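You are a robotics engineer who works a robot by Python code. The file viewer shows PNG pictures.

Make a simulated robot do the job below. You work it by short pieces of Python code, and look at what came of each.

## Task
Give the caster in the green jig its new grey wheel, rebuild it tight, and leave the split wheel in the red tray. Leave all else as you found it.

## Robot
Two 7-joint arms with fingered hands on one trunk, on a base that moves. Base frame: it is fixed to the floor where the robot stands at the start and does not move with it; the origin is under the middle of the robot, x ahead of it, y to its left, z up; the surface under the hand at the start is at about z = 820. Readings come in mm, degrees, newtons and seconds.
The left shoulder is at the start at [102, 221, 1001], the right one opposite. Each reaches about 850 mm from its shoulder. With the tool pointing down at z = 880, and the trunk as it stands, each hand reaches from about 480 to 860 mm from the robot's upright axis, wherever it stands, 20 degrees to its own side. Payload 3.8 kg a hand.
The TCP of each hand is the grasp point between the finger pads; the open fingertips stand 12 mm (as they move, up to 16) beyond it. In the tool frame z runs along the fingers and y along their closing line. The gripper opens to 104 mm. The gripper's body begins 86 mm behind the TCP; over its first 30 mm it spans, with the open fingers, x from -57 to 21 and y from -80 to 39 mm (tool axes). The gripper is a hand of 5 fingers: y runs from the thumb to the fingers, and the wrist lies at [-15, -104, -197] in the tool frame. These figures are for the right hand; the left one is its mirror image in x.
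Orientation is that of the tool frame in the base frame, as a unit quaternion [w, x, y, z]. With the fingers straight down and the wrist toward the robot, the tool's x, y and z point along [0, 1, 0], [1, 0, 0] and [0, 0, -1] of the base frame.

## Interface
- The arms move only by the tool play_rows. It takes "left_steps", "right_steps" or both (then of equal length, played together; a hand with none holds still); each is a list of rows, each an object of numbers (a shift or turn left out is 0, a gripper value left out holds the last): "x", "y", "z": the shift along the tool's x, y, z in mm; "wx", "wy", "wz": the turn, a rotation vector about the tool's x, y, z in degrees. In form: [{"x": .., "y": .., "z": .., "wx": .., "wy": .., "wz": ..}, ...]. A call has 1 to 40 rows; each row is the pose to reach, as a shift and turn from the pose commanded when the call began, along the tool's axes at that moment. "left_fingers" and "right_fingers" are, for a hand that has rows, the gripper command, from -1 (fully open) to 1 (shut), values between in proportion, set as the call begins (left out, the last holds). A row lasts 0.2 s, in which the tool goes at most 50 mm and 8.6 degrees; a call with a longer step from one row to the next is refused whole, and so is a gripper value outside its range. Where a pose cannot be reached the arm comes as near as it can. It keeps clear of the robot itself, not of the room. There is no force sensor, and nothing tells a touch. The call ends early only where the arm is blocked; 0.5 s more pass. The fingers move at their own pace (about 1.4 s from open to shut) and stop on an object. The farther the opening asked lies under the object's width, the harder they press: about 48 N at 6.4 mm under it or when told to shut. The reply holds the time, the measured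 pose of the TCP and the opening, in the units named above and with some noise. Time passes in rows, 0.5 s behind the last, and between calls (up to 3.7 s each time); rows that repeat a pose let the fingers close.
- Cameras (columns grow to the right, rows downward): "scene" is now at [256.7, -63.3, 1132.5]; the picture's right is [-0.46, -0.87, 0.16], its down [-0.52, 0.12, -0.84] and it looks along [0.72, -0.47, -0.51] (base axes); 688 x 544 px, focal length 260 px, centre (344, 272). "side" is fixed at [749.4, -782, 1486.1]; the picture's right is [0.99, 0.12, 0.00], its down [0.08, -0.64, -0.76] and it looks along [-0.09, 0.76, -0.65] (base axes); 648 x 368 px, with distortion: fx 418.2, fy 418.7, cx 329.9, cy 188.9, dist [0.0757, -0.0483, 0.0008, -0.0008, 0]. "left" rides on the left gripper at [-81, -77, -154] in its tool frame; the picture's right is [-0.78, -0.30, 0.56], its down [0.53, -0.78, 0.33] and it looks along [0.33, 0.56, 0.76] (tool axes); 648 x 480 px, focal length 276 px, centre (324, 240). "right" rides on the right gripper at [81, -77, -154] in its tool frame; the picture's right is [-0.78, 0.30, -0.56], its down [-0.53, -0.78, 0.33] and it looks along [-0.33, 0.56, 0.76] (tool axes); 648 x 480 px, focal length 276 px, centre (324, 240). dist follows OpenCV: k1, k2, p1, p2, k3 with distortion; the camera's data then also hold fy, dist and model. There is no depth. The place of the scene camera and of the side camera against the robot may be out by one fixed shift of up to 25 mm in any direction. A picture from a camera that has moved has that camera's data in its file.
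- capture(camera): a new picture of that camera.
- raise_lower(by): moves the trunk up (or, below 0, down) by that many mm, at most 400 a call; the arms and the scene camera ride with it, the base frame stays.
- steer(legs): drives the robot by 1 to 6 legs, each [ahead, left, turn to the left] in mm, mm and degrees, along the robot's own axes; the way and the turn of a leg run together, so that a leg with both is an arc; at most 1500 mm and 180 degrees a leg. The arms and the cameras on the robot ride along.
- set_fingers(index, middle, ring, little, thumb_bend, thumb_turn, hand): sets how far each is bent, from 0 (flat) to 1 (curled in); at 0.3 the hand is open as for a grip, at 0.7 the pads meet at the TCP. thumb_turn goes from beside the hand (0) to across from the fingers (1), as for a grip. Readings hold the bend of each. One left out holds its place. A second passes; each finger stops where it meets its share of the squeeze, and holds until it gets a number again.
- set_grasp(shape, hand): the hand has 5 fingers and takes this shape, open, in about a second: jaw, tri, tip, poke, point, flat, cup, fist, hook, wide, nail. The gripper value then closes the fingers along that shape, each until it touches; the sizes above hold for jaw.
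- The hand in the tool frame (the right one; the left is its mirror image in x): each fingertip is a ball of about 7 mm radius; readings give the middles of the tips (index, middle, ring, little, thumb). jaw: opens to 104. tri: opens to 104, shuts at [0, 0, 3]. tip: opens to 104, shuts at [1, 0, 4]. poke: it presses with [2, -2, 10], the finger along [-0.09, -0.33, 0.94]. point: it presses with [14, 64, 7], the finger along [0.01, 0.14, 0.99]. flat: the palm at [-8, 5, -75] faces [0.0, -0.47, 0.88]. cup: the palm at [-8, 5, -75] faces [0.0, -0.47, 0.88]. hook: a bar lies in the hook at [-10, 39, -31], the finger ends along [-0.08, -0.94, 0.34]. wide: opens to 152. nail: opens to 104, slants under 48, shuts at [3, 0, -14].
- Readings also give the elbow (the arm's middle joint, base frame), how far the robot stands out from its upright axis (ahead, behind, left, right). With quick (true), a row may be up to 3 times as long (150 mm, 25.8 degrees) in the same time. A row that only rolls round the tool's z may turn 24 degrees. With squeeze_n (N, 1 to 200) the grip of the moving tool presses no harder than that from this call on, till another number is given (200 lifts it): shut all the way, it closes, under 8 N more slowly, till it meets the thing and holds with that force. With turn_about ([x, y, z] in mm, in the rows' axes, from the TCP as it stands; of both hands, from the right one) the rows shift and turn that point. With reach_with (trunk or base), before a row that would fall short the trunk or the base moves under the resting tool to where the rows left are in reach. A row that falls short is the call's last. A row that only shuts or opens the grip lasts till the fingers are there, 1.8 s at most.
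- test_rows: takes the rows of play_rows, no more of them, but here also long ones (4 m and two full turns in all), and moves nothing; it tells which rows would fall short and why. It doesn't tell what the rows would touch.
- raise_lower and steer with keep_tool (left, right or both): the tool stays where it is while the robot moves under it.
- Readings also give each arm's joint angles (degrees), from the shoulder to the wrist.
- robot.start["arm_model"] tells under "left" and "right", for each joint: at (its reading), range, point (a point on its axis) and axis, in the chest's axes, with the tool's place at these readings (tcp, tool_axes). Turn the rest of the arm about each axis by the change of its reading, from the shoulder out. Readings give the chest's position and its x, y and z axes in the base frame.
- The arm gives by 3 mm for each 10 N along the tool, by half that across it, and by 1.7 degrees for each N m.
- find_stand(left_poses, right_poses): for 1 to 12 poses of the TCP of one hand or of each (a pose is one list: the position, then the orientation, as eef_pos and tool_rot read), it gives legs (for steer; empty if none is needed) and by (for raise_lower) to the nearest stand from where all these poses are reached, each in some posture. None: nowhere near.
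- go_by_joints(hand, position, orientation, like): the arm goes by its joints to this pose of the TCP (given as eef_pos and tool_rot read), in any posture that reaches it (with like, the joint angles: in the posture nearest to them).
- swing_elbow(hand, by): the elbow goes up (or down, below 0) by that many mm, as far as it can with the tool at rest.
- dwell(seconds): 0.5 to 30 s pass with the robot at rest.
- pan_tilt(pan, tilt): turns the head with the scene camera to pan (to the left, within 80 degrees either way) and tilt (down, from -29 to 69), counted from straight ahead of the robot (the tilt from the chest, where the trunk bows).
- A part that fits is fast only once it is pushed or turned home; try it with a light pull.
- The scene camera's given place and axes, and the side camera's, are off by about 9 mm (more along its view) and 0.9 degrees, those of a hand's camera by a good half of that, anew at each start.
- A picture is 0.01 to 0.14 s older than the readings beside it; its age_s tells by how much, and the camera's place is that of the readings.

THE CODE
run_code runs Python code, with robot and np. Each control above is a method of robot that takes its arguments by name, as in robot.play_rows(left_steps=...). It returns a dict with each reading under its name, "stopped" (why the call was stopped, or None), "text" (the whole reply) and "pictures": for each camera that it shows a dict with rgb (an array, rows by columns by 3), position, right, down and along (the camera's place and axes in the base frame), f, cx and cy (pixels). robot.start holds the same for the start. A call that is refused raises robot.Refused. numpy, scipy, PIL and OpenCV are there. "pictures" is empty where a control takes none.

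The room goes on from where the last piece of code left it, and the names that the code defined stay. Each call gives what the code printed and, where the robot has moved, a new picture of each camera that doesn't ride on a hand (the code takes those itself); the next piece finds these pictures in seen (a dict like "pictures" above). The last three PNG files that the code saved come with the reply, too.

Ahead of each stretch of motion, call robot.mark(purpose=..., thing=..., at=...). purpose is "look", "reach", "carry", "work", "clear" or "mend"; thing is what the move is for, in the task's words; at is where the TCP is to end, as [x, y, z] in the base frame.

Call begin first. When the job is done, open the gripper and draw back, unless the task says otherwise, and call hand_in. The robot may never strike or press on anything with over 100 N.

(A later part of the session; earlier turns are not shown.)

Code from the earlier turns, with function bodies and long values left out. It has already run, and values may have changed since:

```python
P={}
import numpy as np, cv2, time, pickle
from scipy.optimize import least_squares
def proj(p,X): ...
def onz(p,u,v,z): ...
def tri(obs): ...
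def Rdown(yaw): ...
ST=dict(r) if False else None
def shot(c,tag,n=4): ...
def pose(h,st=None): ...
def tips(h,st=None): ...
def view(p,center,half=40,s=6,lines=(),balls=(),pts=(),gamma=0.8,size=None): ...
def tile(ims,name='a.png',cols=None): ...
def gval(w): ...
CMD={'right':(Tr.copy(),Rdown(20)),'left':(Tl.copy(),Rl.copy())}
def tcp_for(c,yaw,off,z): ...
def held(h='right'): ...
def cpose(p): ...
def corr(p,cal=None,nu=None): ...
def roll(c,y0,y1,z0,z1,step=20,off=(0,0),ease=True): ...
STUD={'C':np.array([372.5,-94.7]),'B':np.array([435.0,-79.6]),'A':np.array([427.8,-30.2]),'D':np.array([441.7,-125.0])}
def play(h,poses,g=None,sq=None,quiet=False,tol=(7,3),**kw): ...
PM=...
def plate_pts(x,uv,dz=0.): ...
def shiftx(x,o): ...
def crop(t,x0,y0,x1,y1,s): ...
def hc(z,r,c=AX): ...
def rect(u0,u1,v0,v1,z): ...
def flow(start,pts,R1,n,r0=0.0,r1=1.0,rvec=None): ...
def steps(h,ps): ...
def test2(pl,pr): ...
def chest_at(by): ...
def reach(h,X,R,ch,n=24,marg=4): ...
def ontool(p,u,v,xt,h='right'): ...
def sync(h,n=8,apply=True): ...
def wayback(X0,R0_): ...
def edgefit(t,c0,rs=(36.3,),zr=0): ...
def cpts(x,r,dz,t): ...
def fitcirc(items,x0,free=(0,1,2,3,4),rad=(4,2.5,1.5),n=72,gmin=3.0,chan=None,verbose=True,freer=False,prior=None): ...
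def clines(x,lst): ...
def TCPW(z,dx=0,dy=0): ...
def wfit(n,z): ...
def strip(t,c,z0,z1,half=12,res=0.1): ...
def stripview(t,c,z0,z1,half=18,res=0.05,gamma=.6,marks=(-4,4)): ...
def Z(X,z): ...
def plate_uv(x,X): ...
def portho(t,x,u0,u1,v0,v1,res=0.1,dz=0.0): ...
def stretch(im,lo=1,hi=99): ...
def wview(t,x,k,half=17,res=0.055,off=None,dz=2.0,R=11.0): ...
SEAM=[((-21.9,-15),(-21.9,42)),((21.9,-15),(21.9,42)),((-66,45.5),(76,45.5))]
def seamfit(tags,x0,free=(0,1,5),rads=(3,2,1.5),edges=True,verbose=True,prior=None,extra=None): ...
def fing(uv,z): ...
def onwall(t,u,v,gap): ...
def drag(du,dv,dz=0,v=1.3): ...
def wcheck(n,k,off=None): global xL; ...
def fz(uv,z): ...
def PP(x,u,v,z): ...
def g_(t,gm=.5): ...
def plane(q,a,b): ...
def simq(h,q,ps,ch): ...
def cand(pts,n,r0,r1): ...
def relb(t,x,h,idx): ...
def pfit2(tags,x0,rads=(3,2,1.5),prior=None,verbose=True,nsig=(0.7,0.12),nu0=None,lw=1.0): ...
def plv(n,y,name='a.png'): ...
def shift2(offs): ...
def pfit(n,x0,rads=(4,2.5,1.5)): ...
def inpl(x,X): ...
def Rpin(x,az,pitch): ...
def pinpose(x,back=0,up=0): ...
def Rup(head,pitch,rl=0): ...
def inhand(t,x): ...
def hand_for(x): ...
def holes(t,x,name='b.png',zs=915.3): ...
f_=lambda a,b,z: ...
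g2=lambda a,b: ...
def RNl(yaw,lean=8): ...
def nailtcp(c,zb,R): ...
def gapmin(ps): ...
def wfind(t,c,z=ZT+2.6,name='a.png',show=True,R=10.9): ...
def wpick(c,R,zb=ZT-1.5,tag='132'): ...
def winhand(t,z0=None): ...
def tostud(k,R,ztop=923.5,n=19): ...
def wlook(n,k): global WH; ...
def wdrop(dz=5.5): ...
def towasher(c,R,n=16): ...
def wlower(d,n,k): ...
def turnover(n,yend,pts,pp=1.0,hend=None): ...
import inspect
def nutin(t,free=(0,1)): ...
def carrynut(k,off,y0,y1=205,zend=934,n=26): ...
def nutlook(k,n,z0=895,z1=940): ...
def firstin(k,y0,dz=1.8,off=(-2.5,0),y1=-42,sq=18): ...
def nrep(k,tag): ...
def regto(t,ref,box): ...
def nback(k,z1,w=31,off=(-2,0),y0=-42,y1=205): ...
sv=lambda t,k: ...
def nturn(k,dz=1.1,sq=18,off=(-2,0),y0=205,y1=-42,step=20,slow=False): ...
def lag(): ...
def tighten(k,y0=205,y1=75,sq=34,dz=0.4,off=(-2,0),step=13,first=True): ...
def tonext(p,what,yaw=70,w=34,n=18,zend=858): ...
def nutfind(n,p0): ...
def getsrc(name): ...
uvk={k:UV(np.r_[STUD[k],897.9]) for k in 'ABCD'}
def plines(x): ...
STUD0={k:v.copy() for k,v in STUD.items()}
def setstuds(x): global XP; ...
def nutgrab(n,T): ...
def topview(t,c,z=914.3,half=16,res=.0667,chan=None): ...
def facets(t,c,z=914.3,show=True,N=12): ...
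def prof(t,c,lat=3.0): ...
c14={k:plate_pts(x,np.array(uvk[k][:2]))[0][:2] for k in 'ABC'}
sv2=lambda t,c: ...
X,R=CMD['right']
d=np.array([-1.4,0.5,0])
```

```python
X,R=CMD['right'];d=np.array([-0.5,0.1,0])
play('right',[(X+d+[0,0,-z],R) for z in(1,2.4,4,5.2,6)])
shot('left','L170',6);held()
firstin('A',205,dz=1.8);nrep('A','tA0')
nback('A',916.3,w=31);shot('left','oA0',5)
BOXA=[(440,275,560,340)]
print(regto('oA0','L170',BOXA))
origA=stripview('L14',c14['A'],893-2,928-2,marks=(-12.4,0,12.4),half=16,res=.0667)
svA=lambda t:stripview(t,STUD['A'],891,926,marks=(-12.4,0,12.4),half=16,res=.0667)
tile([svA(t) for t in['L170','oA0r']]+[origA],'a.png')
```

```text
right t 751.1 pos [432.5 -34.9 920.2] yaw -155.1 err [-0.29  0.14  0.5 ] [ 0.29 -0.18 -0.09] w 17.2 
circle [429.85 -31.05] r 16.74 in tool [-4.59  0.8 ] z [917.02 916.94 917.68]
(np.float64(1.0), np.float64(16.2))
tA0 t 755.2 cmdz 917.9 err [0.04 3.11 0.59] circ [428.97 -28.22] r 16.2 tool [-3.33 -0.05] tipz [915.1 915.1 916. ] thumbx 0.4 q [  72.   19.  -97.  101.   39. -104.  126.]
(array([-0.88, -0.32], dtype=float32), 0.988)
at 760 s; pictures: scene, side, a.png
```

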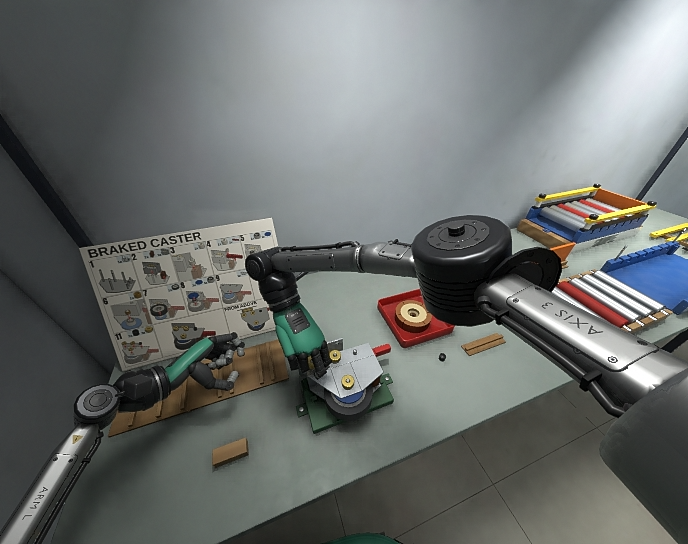

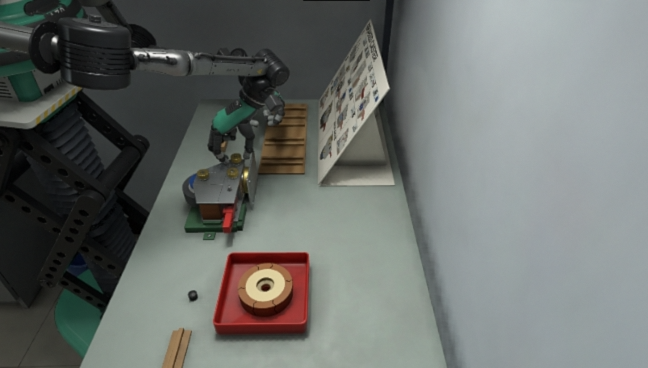

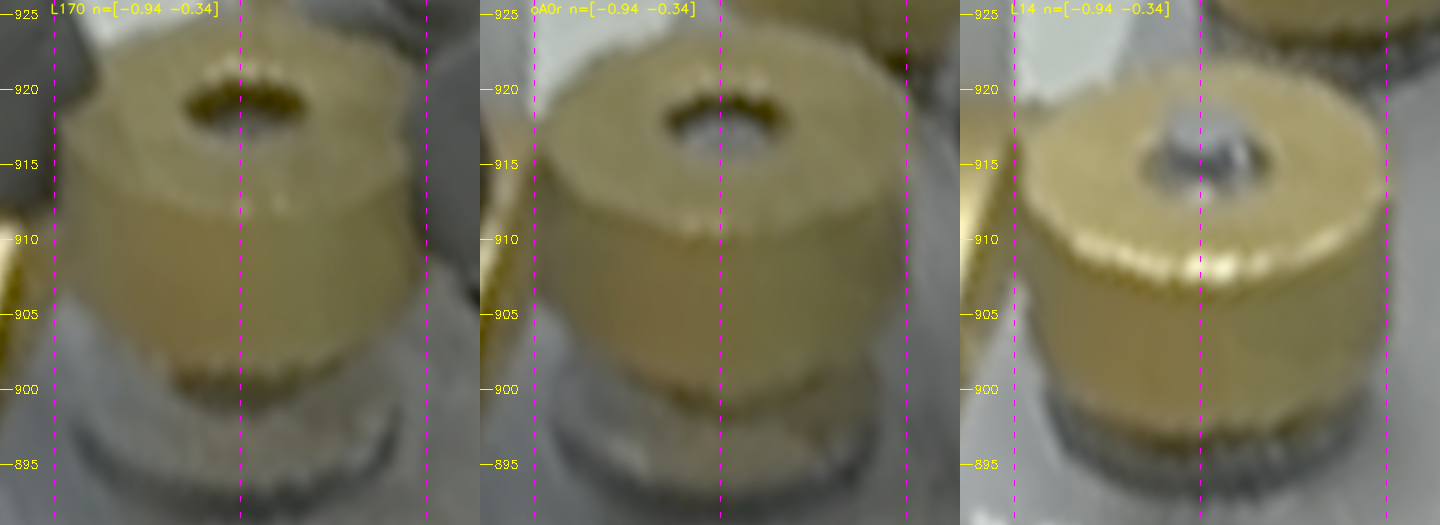

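```python
IM=[]
for n,z in((1,915.3),(2,914.4),(3,913.6)):
    nturn('A',dz=1.0);nrep('A','tA%d'%n);nback('A',z,w=31);shot('left','oA%d'%n,5);print(regto('oA%d'%n,'L170',BOXA));IM.append('oA%dr'%n)
tile([svA(t) for t in IM]+[origA],'a.png')
```

```text
tA1 t 764.1 cmdz 915.3 err [-0.65  1.63  0.9 ] circ [428.93 -29.68] r 17.0 tool [-2.52 -0.53] tipz [913.7 912.  914.3] thumbx 0.3 q [  73.   19.  -98.  101.   40. -102.  127.]
(array([-0.74, -0.57], dtype=float32), 0.995)
tA2 t 772.7 cmdz 914.3 err [-0.26  0.2   0.64] circ [429.52 -30.08] r 17.0 tool [-2.49 -0.18] tipz [911.5 910.1 911.8] thumbx -0.6 q [  69.   20.  -94.  101.   36. -104.  125.]
(array([-0.81, -0.4 ], dtype=float32), 0.995)
tA3 t 781.4 cmdz 913.4 err [-0.54  0.53  0.71] circ [428.69 -30.2 ] r 16.7 tool [-3.09 -0.08] tipz [909.9 908.2 911. ] thumbx -1.1 q [  67.   20.  -92.  101.   34. -105.  123.]
(array([-0.44, -0.03], dtype=float32), 0.988)
at 786 s; pictures: scene, side, a.png
```

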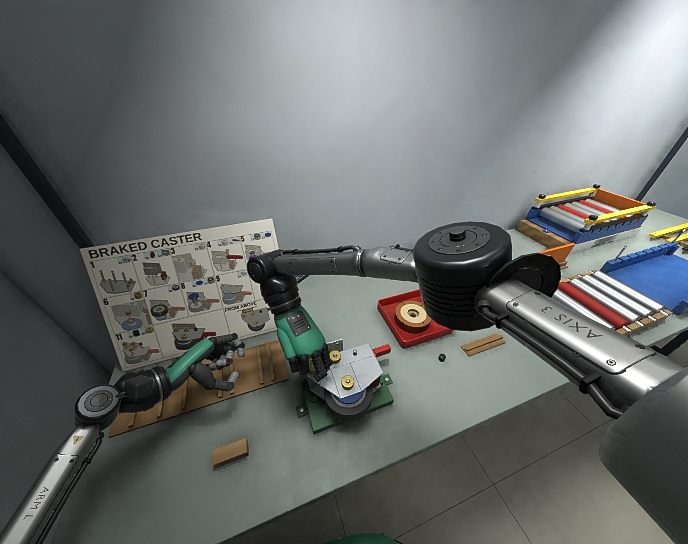

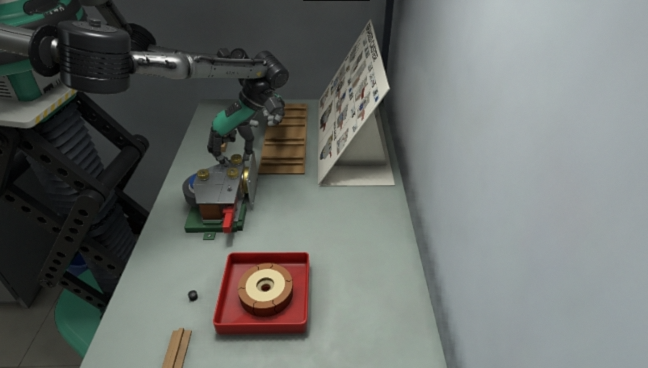

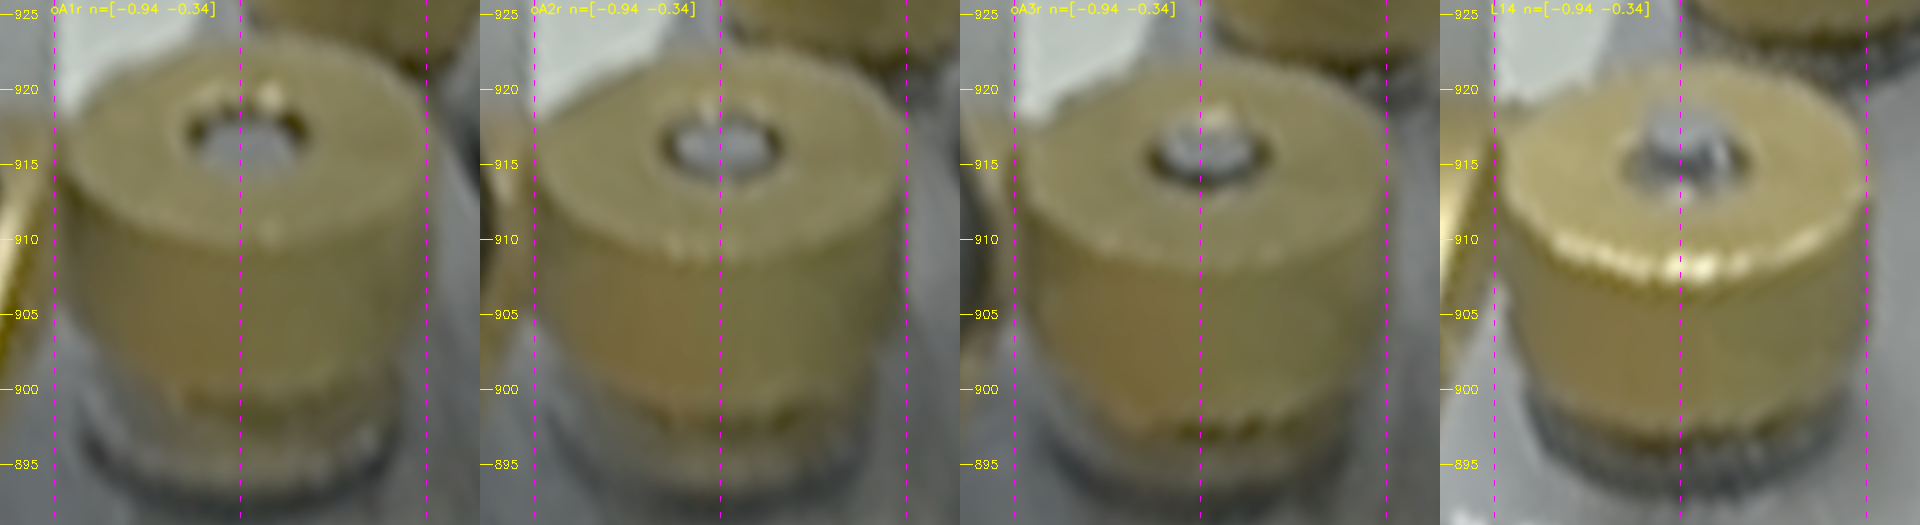

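```python
nturn('A',dz=0.9);print(lag());nrep('A','tA4');nback('A',912.9,w=31);shot('left','oA4',6);shot('right','oA4R',8);print(regto('oA4','L170',BOXA))
x=seamfit(['oA4R','oA4'],XP,rads=(3,2,1.5));print([plate_pts(x,np.array(uvk[k][:2]))[0][:2].round(1).tolist() for k in 'ABCD'])
im=facets('oA4R',STUD['A'],z=915);facets('apA',STUD0['A'])
svA=lambda t:stripview(t,STUD['A'],889,924,marks=(-12.4,0,12.4),half=16,res=.0667)
origA=stripview('L14',c14['A'],890,925,marks=(-12.4,0,12.4),half=16,res=.0667)
tile([svA(t) for t in ['oA2r','oA3r','oA4r']]+[origA],'a.png')
```

```text
[ 0.54 -0.64 -0.1 ]
tA4 t 790.1 cmdz 912.7 err [ 0.37 -0.27  0.58] circ [428.73 -30.77] r 16.7 tool [-2.49 -1.41] tipz [909.2 909.3 911. ] thumbx 0.7 q [  67.   20.  -92.  101.   34. -105.  123.]
(array([-0.8 , -0.37], dtype=float32), 0.987)
plate ['oA4R', 'oA4'] [  0.43   0.09 897.9    0.     0.    -0.4 ] n [19, 19, 17, 25, 20, 7, 15, 2, 11, 9, 14, 26, 3, 16, 14] med 0.41
[[428.3, -31.1], [435.0, -80.0], [372.6, -95.1], [441.6, -125.9]]
oA4R c [430.5 -31.1] n 110 r 12.92 amp 0.219 corner at 12.7
apA c [428.6 -29.8] n 56 r 12.52 amp 0.069 corner at 0.2
at 794 s; pictures: scene, side, a.png
```

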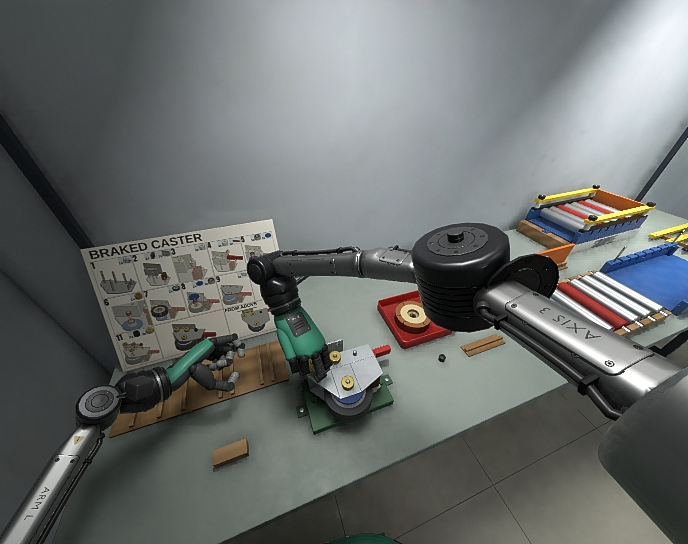

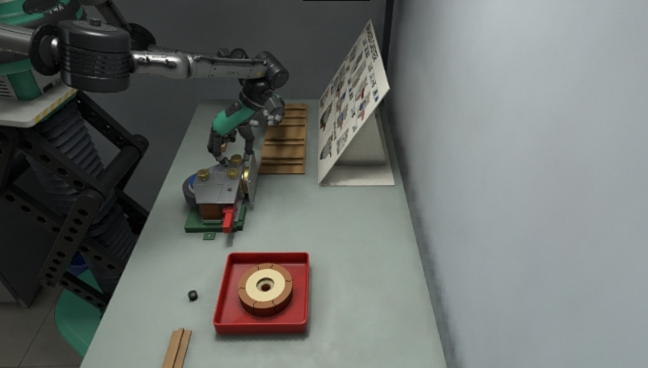

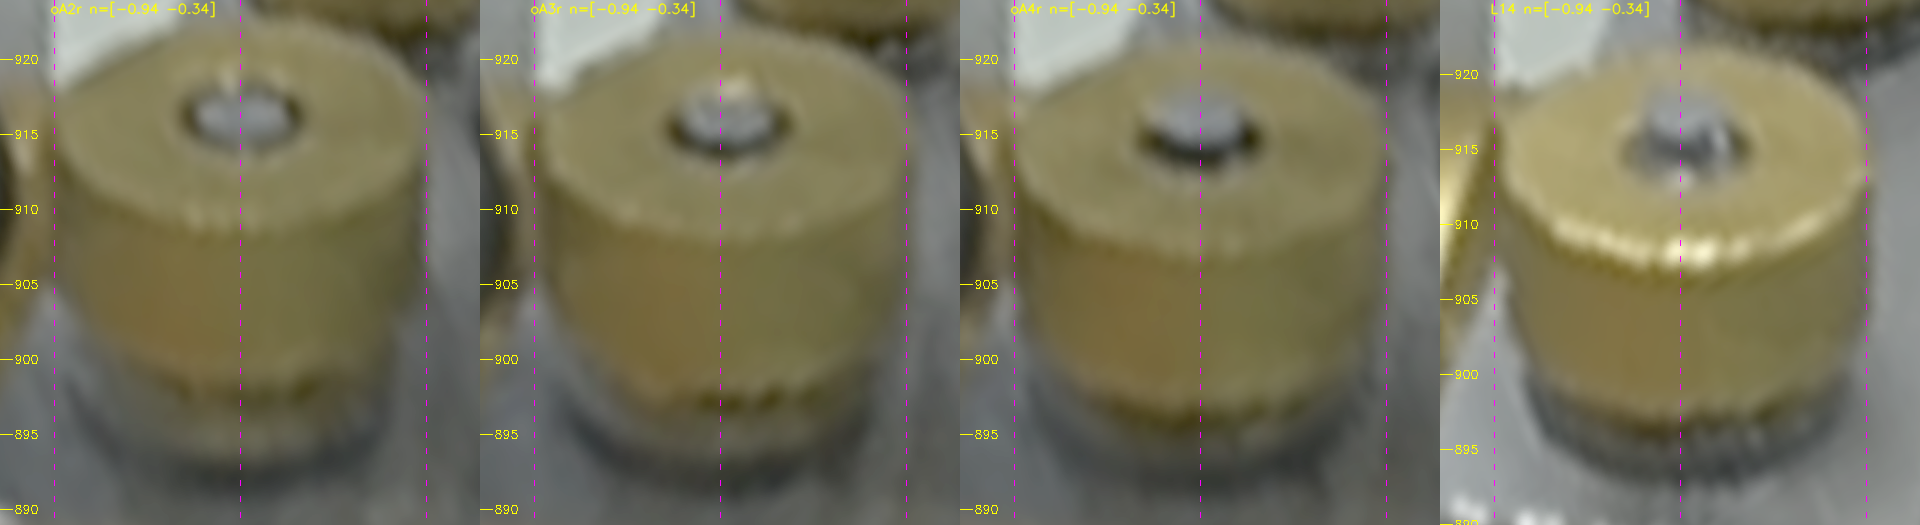

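```python
STUD['A']=np.array([429.5,-31.0]);c=STUD['A'];OFF=(-3,0);YAW=205
def tstep(y1,sq=30,first=False,step=18,tag=None,k='A'):
    global YAW
    z=CMD['right'][0][2];c=STUD[k]
    ps=roll(c,YAW,y1,z,z-abs(y1-YAW)/360*1.1,step,off=OFF)
    if first: ps=[(tcp_for(c,YAW,OFF,z),Rdown(YAW))]*2+ps
    play('right',ps,g=1,sq=sq,quiet=True);YAW=y1
    f=np.array(ST['right_fingertips'])[[0,1,4]];p=shot('right',tag,6);e=(pose('right')[0]+cpose(p)[0])/2-CMD['right'][0]
    print(y1,'lag',lag(),'err',e,f.tolist());im=facets(tag,c,z=914.4)
    return f,e,im
IMS=[]
f,e,im=tstep(85,first=True,tag='fA0');IMS.append(im)
i=0
while f[2,0]>-3.5 and np.linalg.norm(e[:2])<3.5 and YAW>-20 and i<2:
    i+=1;f,e,im=tstep(YAW-30,step=10,tag='fA%d'%i);IMS.append(im)
tile(IMS,'a.png')
```

```text
85 lag [ 0.46 -0.02 -0.39] err [-2.45  1.28 -0.81] [[8.1, 6.0, 3.9], [-8.9, 11.1, 4.6], [0.3, -6.7, 2.1]]
fA0 c [429.8 -33.1] n 6 r 44.84 amp 29.137 corner at 3.6
55 lag [0.62 0.05 0.34] err [-3.67  5.76  0.55] [[7.7, 1.9, 2.9], [-7.3, 7.9, 3.6], [-0.7, 4.7, -1.3]]
fA1 c [431.4 -28.8] n 1 r 11.92 amp 0.275 corner at 3.0
at 798 s; pictures: scene, side, a.png
```

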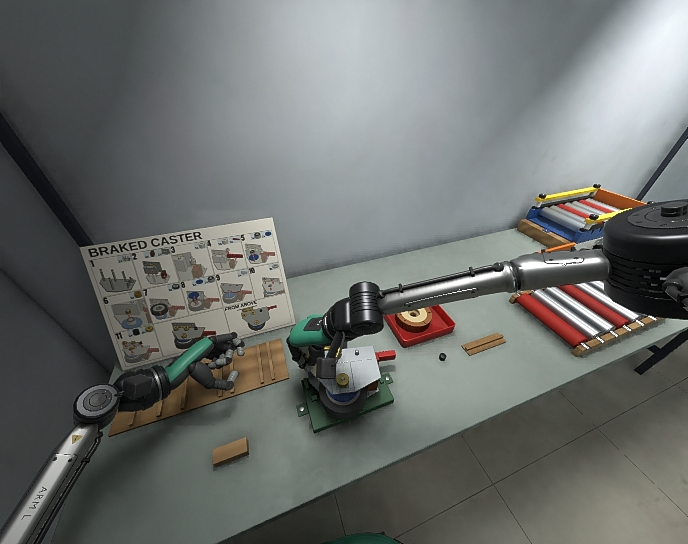

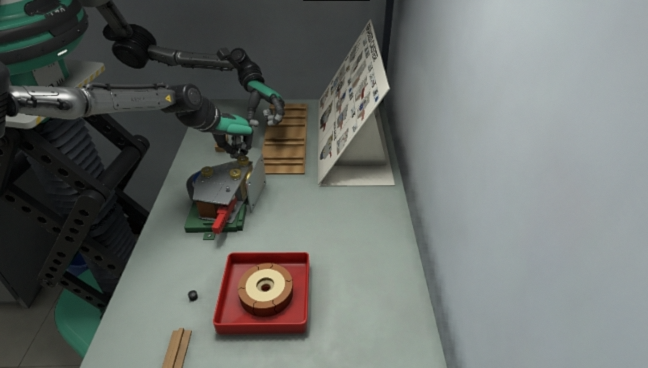

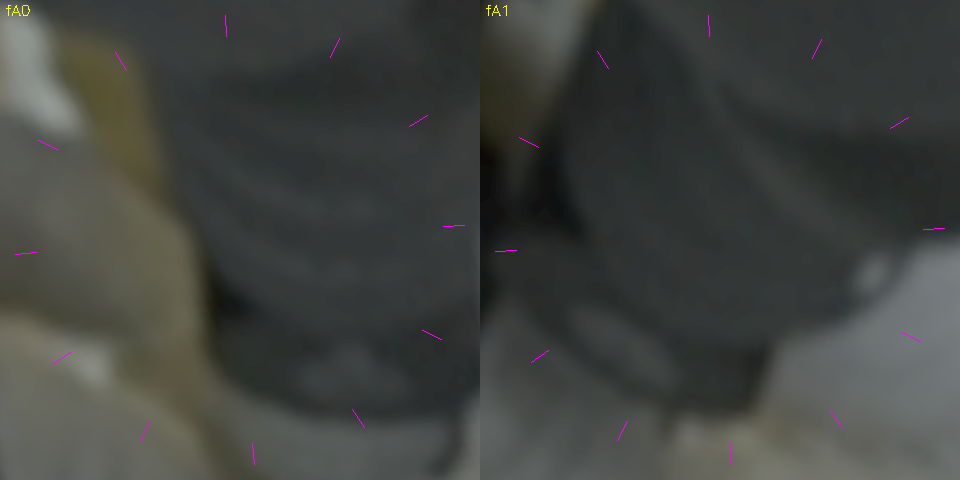

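```python
shot('left','L171',6);shot('right','R171',6);shot('side','SD171',6);shot('scene','S171',6);print(cpose(P['R171'])[0],pose('right')[0],CMD['right'][0],tips('right'))
tile([view(P['fA0'],(324,283),100,4,gamma=.6),view(P['R171'],(324,283),100,4,gamma=.6)],'b.png')
tile([view(P['L171'],(500,270),120,4),view(P['L163'],(500,270),120,4)],'a.png')
tile([view(P['SD171'],(220,190),60,8),view(P['S171'],(345,380),60,8)],'c.png')
```

```text
[423.14 -23.13 912.18] [423.6 -23.9 913.8] [427.04 -29.28 912.44] [[418.34 -17.93 910.97]
 [434.09 -21.51 910.22]
 [440.2  -43.56 977.58]
 [449.81 -49.78 983.1 ]
 [426.85 -20.45 915.13]]
at 798 s; pictures: b.png, a.png, c.png
```

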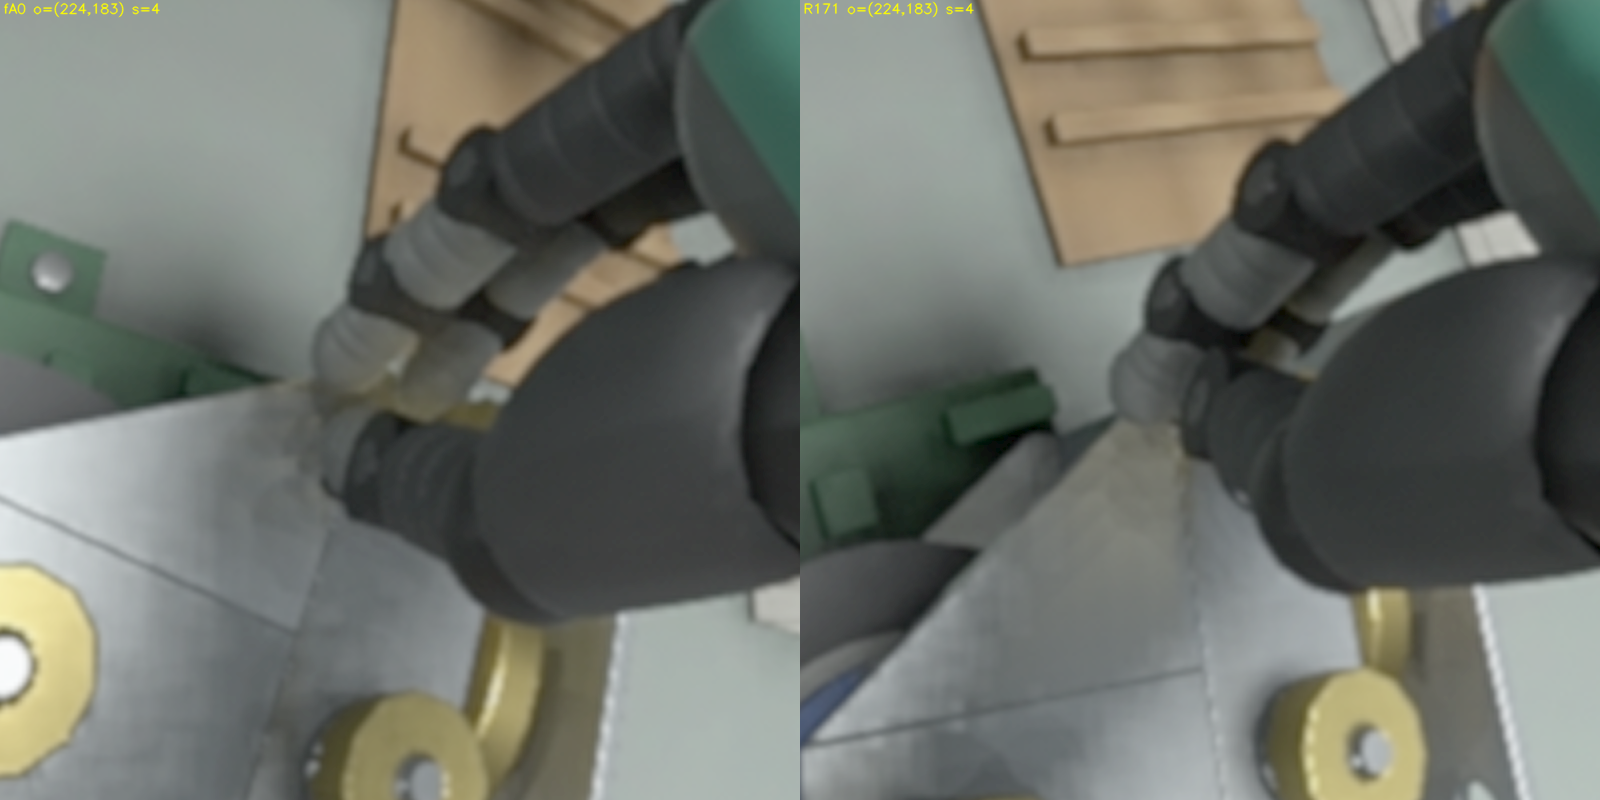

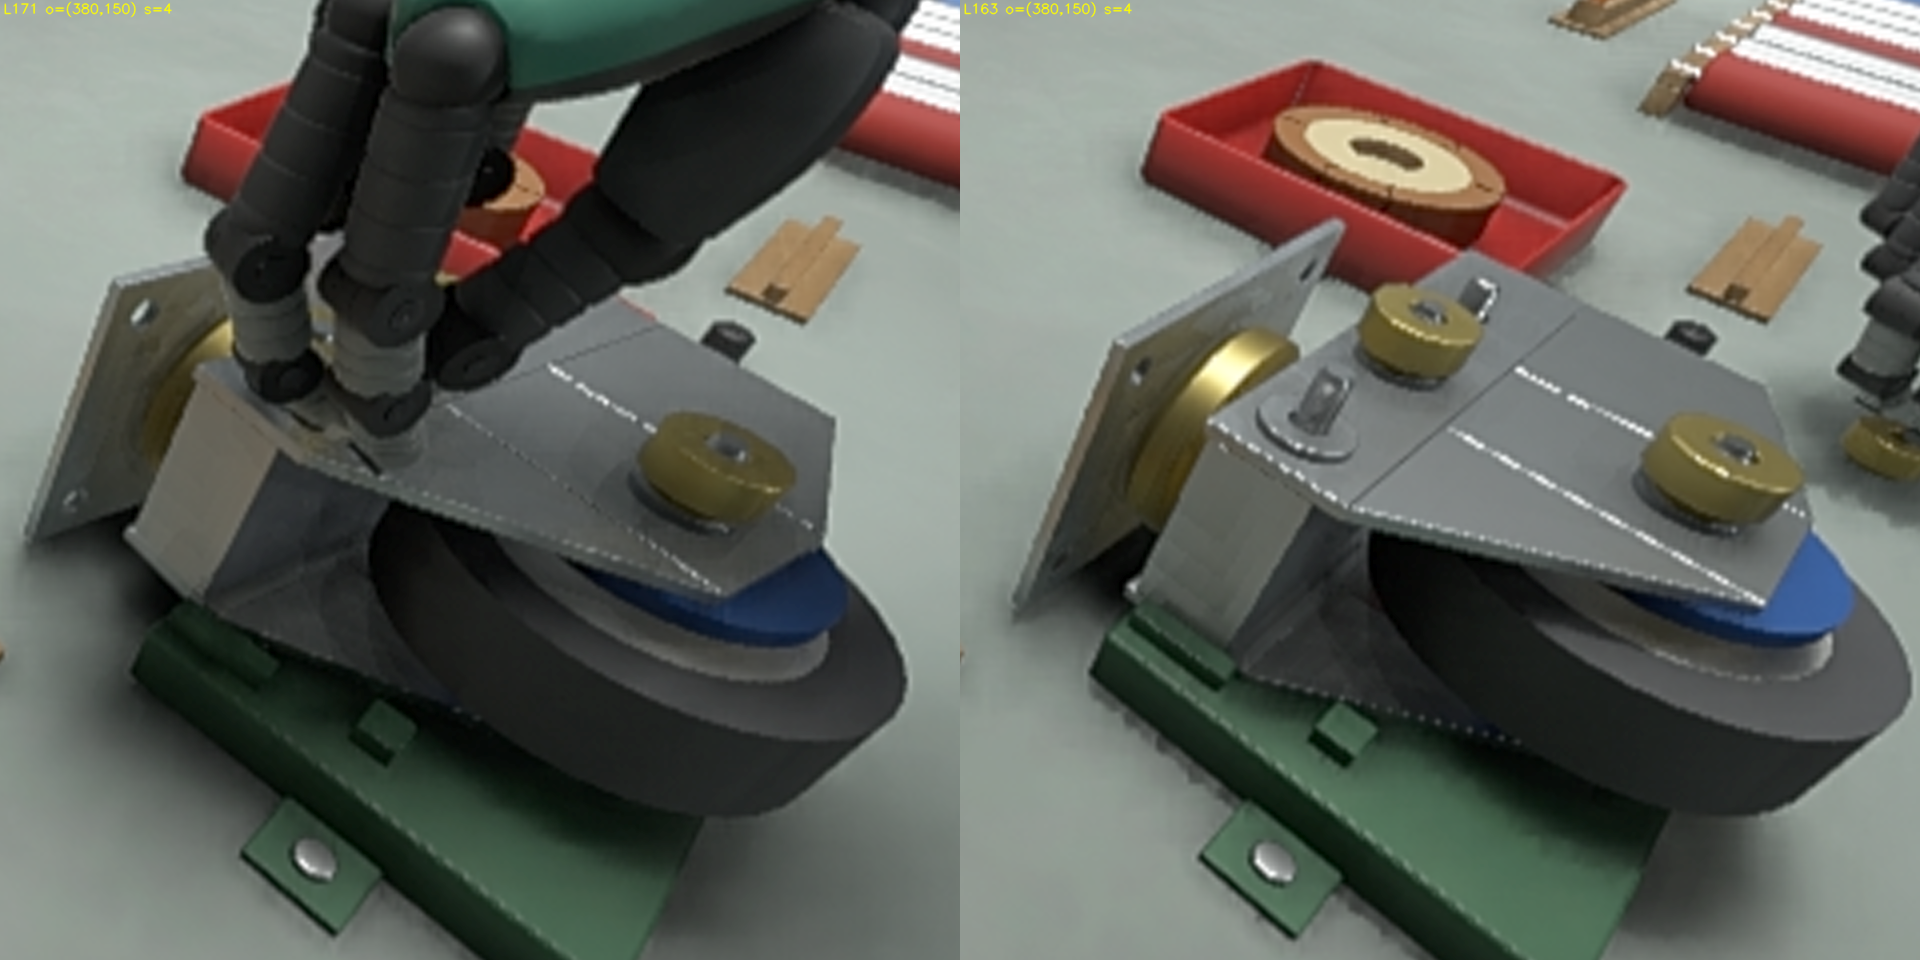

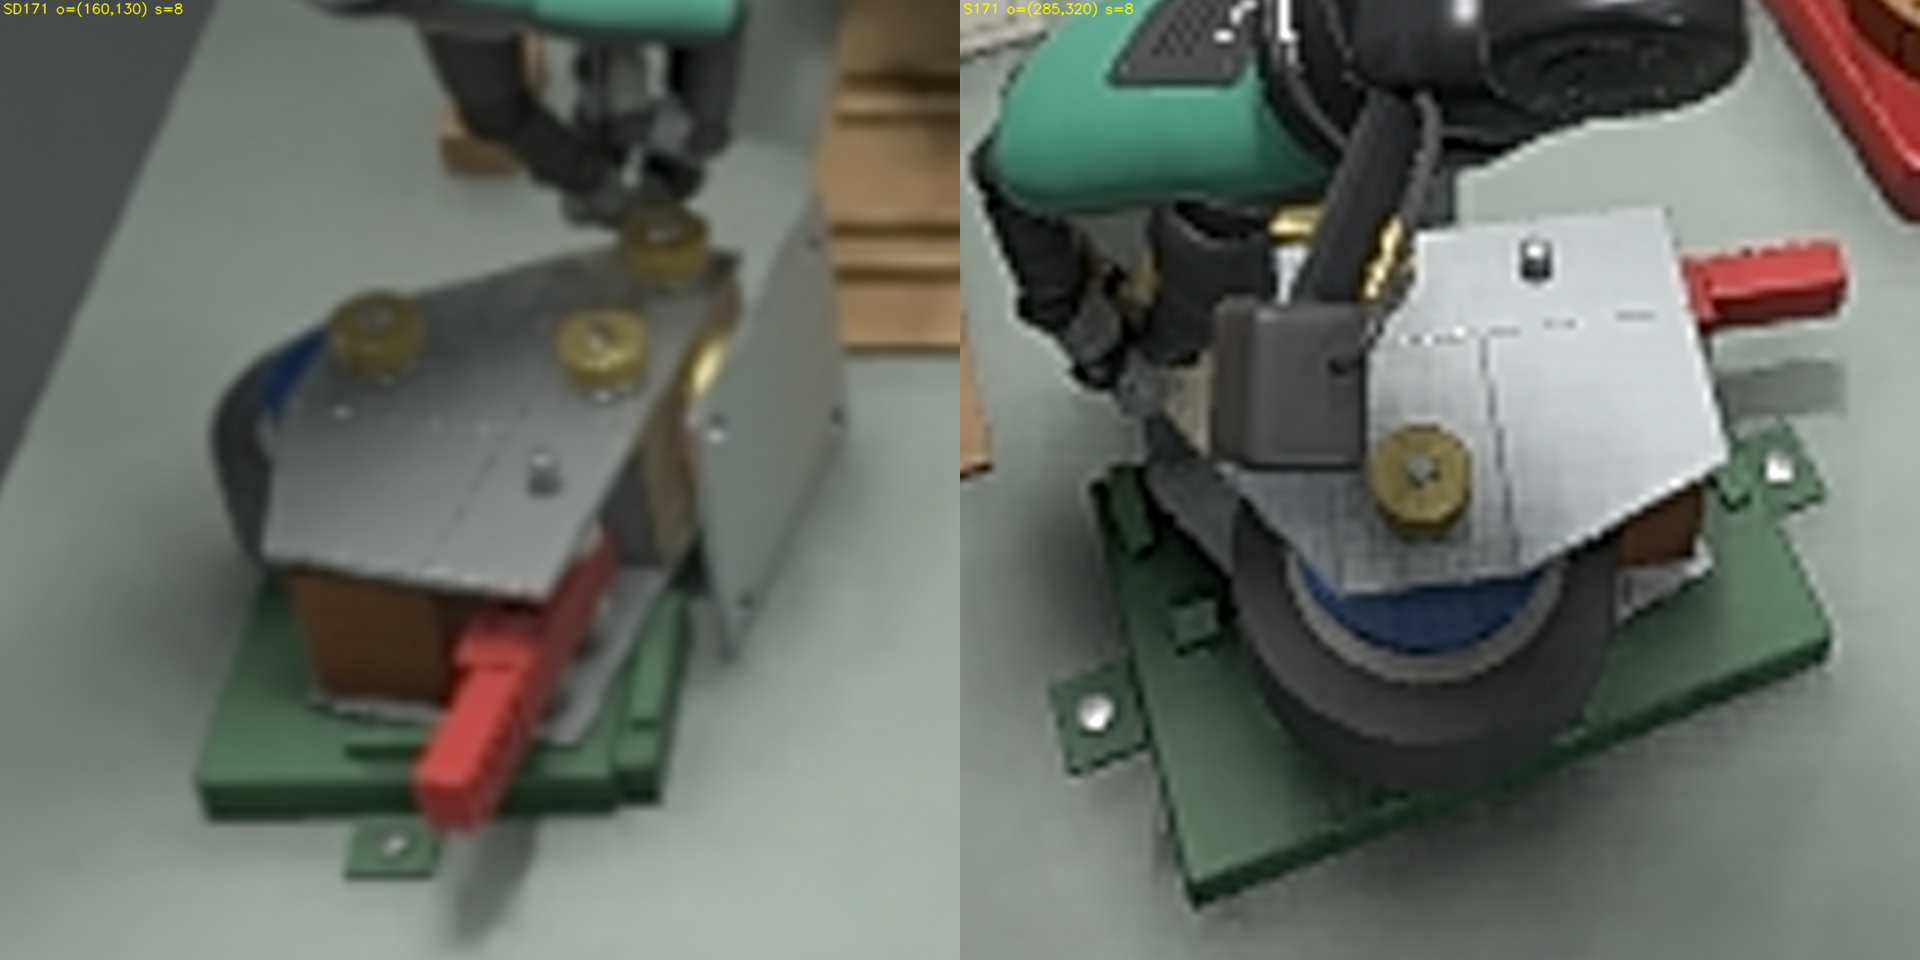

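```python
print(PM,SEAM)
def ptri(obs): # obs: list of (tag,u,v) -> 3D point
    A=np.zeros((3,3));b=np.zeros(3)
    for t,u,v in obs:
        q=corr(P[t]);p0=onz(q,(u,v),900.);p0=np.ravel(p0);d=p0-q['position'];d/=np.linalg.norm(d);M=np.eye(3)-np.outer(d,d);A+=M;b+=M@q['position']
    return np.linalg.solve(A,b)
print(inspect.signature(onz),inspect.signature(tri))
S=lambda x,y:('S171',285+(x-960)/8,320+y/8);D=lambda x,y:('SD171',160+x/8,130+y/8);L=lambda x,y:('L171',380+x/4,150+y/4);Rr=lambda x,y:('R171',224+(x-800)/4,183+y/4)
obs={'C':[S(1423,468),D(376,316),L(729,443)],'B':[D(599,337),Rr(1372,748)],'D':[S(1534,250),D(541,463)],'FR':[S(1665,208),D(552,595)],'NR':[S(1728,460),D(262,552),L(833,418)],'N2':[S(1340,594),L(724,594)],'A':[D(661,232)],'FL':[D(738,256),L(197,375)]}
for k,o in obs.items():
    if len(o)>1:print(k,ptri(o).round(1))
```

```text
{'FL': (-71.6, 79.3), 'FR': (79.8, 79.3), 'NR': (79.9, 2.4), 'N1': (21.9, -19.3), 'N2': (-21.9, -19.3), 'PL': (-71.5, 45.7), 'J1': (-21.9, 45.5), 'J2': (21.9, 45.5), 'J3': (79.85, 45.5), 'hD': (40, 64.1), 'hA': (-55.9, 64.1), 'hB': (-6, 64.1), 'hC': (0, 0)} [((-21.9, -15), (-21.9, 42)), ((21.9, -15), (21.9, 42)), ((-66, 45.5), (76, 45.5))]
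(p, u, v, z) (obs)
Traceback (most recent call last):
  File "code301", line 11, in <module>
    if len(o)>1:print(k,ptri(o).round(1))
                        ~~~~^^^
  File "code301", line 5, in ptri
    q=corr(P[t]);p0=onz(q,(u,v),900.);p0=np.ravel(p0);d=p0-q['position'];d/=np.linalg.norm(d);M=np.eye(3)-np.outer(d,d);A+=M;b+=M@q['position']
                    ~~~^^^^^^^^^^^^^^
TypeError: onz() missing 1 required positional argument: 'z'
at 798 s; pictures: none, as the robot has not moved
```

```python
def ptri(obs):
    A=np.zeros((3,3));b=np.zeros(3)
    for t,u,v in obs:
        q=corr(P[t]);p0=np.ravel(onz(q,u,v,900.));d=p0-q['position'];d/=np.linalg.norm(d);M=np.eye(3)-np.outer(d,d);A+=M;b+=M@q['position']
    return np.linalg.solve(A,b)
for k,o in obs.items():
    if len(o)>1:print(k,ptri(o).round(1))
MP={'A':(*uvk['A'][:2],17.6),'B':(*uvk['B'][:2],17.6),'C':(*uvk['C'][:2],18),'D':(*uvk['D'][:2],10.1),**{k:(*PM[k],0) for k in('FL','FR','NR','N1','N2','PL')}}
def mp(x,k):m=MP[k];return plate_pts(x,np.array(m[:2]),m[2])[0]
def pnp(obs,x0):
    f=lambda x:np.concatenate([np.ravel(proj(corr(P[t]),mp(x,k)[None]))-[u,v] for k,o in obs.items() for t,u,v in o])
    s=least_squares(f,x0,loss='soft_l1');print(s.x.round(2),np.abs(s.fun).mean().round(2));return s.x
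x=pnp(obs,[0,5,900,0,0,-14]);x171=seamfit(['L171','R171','S171','SD171'],x,free=(0,1,2,3,4,5),rads=(2,1.5))
print({k:mp(x171,k).round(1).tolist() for k in MP})
def plines(x):
    L=[plate_pts(x,np.linspace(np.array(PM[a],float),np.array(PM[b],float),12)) for a,b in zip(('FL','FR','NR','N1','N2','PL'),('FR','NR','N1','N2','PL','FL'))]
    th=np.linspace(0,2*np.pi,40);ci=np.c_[np.cos(th),np.sin(th)]
    for k in 'ABC':L+=[plate_pts(x,uvk[k][:2]+ci*12.3,16.2)]
    return L+[plate_pts(x,uvk['D'][:2]+ci*4,10.1)]
tile([view(P['L171'],(500,270),120,4,lines=plines(x171)),view(P['SD171'],(220,190),60,8,lines=plines(x171))],'a.png')
print([t for t in P if t.startswith('R') and P[t]['st']['time']<60])
```

```text
C [379.5 -84.4 916.8]
B [442.8 -81.9 915. ]
D [ 439.3 -128.2  907.2]
FR [ 452.8 -169.3  897.2]
NR [ 374.7 -163.3  899.1]
N2 [361.3 -60.3 899.6]
FL [462.7 -18.9 897.2]
[ -9.99   7.92 899.29  -1.57   0.27 -12.49] 0.38
plate ['L171', 'R171', 'S171', 'SD171'] [-10.67   7.39 898.97  -0.06  -0.64 -12.59] n [14, 3, 31, 12, 20, 20, 19, 19, 33, 20, 5, 8, 19, 22, 38, 25, 10, 7, 19, 17, 9, 24, 10] med 0.25
{'A': [446.2, -32.0, 915.9], 'B': [442.3, -81.2, 916.5], 'C': [378.3, -82.8, 917.0], 'D': [439.2, -127.5, 909.5], 'FL': [463.1, -17.5, 898.2], 'FR': [451.6, -168.4, 899.9], 'NR': [374.9, -162.7, 899.9], 'N1': [357.7, -103.3, 899.2], 'N2': [361.0, -59.6, 898.7], 'PL': [429.5, -15.0, 898.2]}
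Traceback (most recent call last):
  File "code302", line 21, in <module>
    print([t for t in P if t.startswith('R') and P[t]['st']['time']<60])
                                                 ~~~~^^^^^^
KeyError: 'st'
at 798 s; pictures: a.png
```

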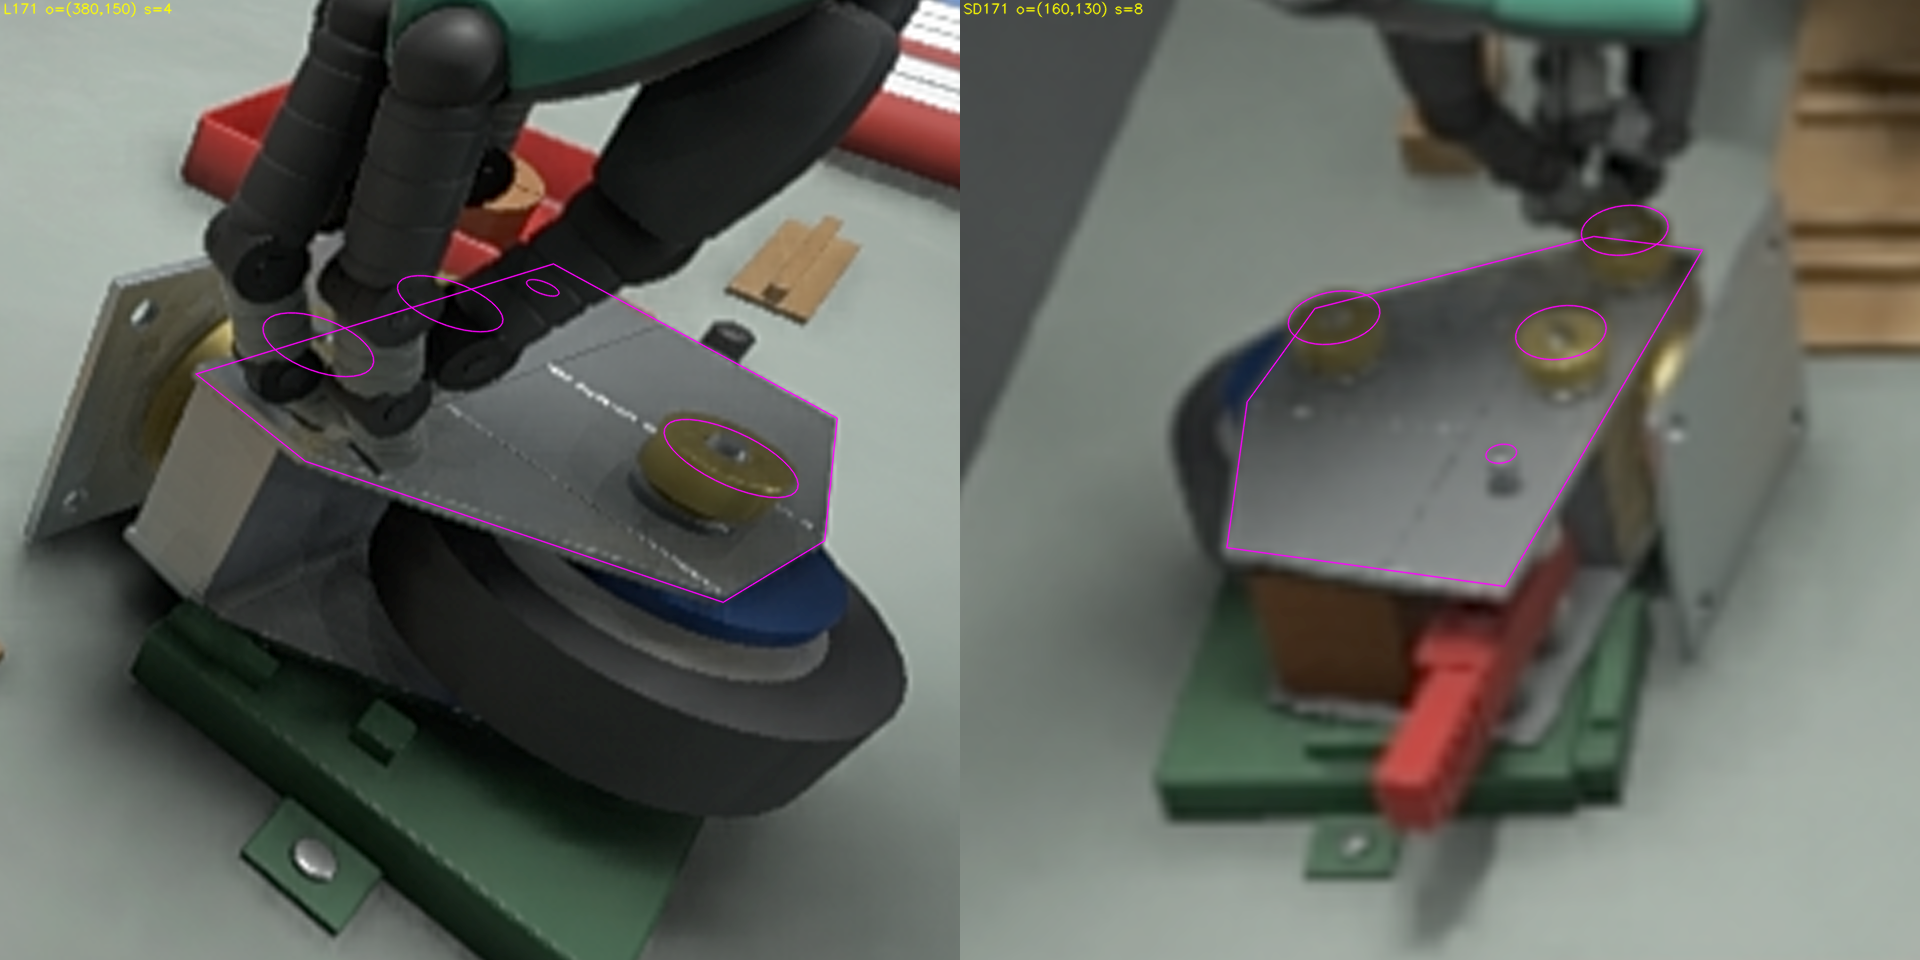

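```python
robot.mark(purpose='mend',thing='caster slid round in its jig: take its left nut again to draw it back',at=[446.2,-32,913])
X,R=CMD['right']
pts=[(425,-26.5,912.6),(422.5,-23.3,913),(420.5,-21,914.5),(419.8,-20.3,919),(420,-20.5,926),(421.5,-21.5,932)]
play('right',[(np.array(p,float),R) for p in pts],sq=10)
T=np.array([446.2,-32,930.])
ps=flow(CMD['right'],[[430,-25,938],[444,-31,936],T],None,19,rvec=np.radians([0,0,195-55.]));print(steps('right',ps))
play('right',ps,g=gval(31))
shot('left','L172',6);shot('right','R172',8);shot('side','SD172',6);shot('scene','S172',6)
x172=seamfit(['L172','R172','S172'],[-10.6,7.4,897.9,0,0,-12.6],rads=(3,2,1.5));print({k:mp(x172,k).round(1).tolist() for k in 'ABCD'})
seamfit(['L172','R172','S172','SD172'],x172,free=(0,1,2,3,4,5),rads=(2,1.5))
im=facets('R172',mp(x172,'A')[:2],z=914.6);print(cpose(P['R172'])[0])
tile([view(P['L172'],(500,270),120,4,lines=plines(x172)),view(P['R172'],(324,283),120,4,lines=plines(x172))],'a.png')
tile([view(P['SD172'],(220,190),60,8),view(P['S172'],(345,380),60,8)],'c.png')
```

```text
right t 800.0 pos [420.9 -22.1 931. ] yaw 55.2 err [-0.6 -0.6 -1. ] [ 0.07 -0.14  0.2 ] w 0.2 
(np.float64(3.0), np.float64(9.6))
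Traceback (most recent call last):
  File "code303", line 7, in <module>
    play('right',ps,g=gval(31))
    ~~~~^^^^^^^^^^^^^^^^^^^^^^^
  File "code58", line 4, in play
    r=_play(h,poses,g,sq,quiet,**kw);X,R=pose(h);e=np.linalg.norm(X-CMD[h][0]);er=np.degrees(np.linalg.norm(Rot.from_matrix(R@CMD[h][1].T).as_rotvec()))
Refused: row 8 steps farther than a row can; nothing moved
at 800 s; pictures: scene, side
```

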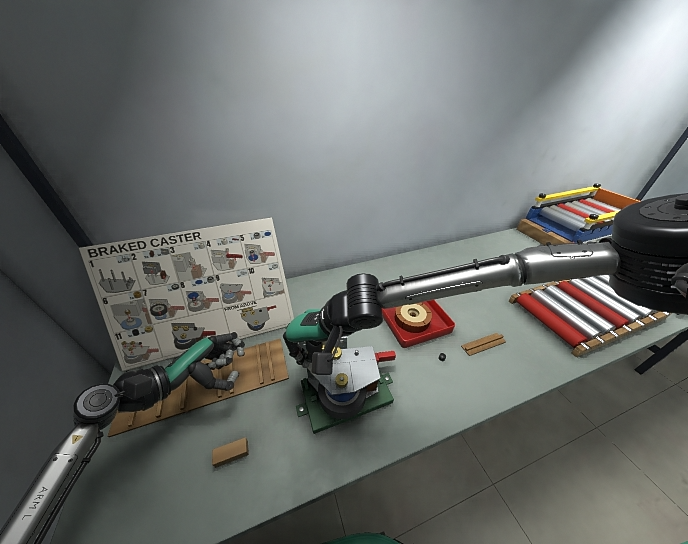

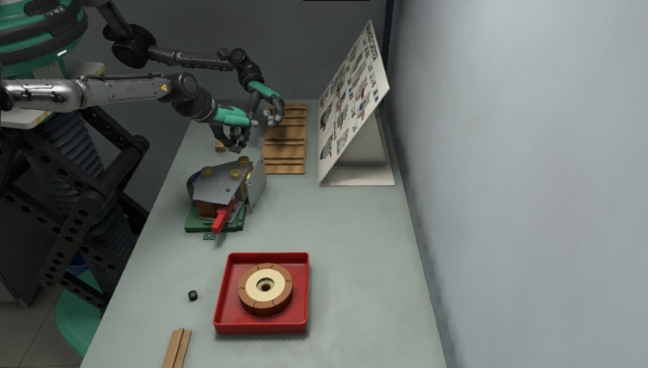

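```python
ps=flow(CMD['right'],[[430,-25,938],[444,-31,936],T],None,22,rvec=np.radians([0,0,195-55.]));print(steps('right',ps))
play('right',ps,g=gval(31))
shot('left','L172',6);shot('right','R172',8);shot('side','SD172',6);shot('scene','S172',6)
x172=seamfit(['L172','R172','S172'],[-10.6,7.4,897.9,0,0,-12.6],rads=(3,2,1.5));print({k:mp(x172,k).round(1).tolist() for k in 'ABCD'})
seamfit(['L172','R172','S172','SD172'],x172,free=(0,1,2,3,4,5),rads=(2,1.5))
im=facets('R172',mp(x172,'A')[:2],z=914.6);print(cpose(P['R172'])[0])
tile([view(P['L172'],(500,270),120,4,lines=plines(x172)),view(P['R172'],(324,283),120,4,lines=plines(x172))],'a.png')
tile([view(P['SD172'],(220,190),60,8),view(P['S172'],(345,380),60,8)],'c.png')
```

```text
(np.float64(2.6), np.float64(8.2))
right t 804.7 pos [445.9 -30.9 929.7] yaw -165.2 err [-0.3  1.1 -0.3] [ 0.64 -0.49 -0.21] w 31.1 
plate ['L172', 'R172', 'S172'] [-11.07   9.   897.9    0.     0.   -13.88] n [10, 12, 20, 34, 7, 7, 19, 19, 31, 14, 18, 9, 15, 1, 19, 19, 41, 41, 25, 11] med 0.38
{'A': [448.8, -33.1, 915.5], 'B': [443.9, -82.3, 915.5], 'C': [379.8, -82.4, 915.9], 'D': [439.7, -128.4, 908.0]}
plate ['L172', 'R172', 'S172', 'SD172'] [-11.19   8.88 898.78  -0.83   0.65 -13.59] n [10, 13, 22, 32, 7, 3, 19, 19, 31, 25, 18, 9, 18, 1, 19, 19, 38, 40, 25, 11, 2, 20, 16, 10, 27, 10] med 0.36
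R172 c [447.9 -32.1] n 122 r 12.13 amp 0.127 corner at 29.7
[445.69 -29.45 929.92]
at 805 s; pictures: scene, side, a.png, c.png
```

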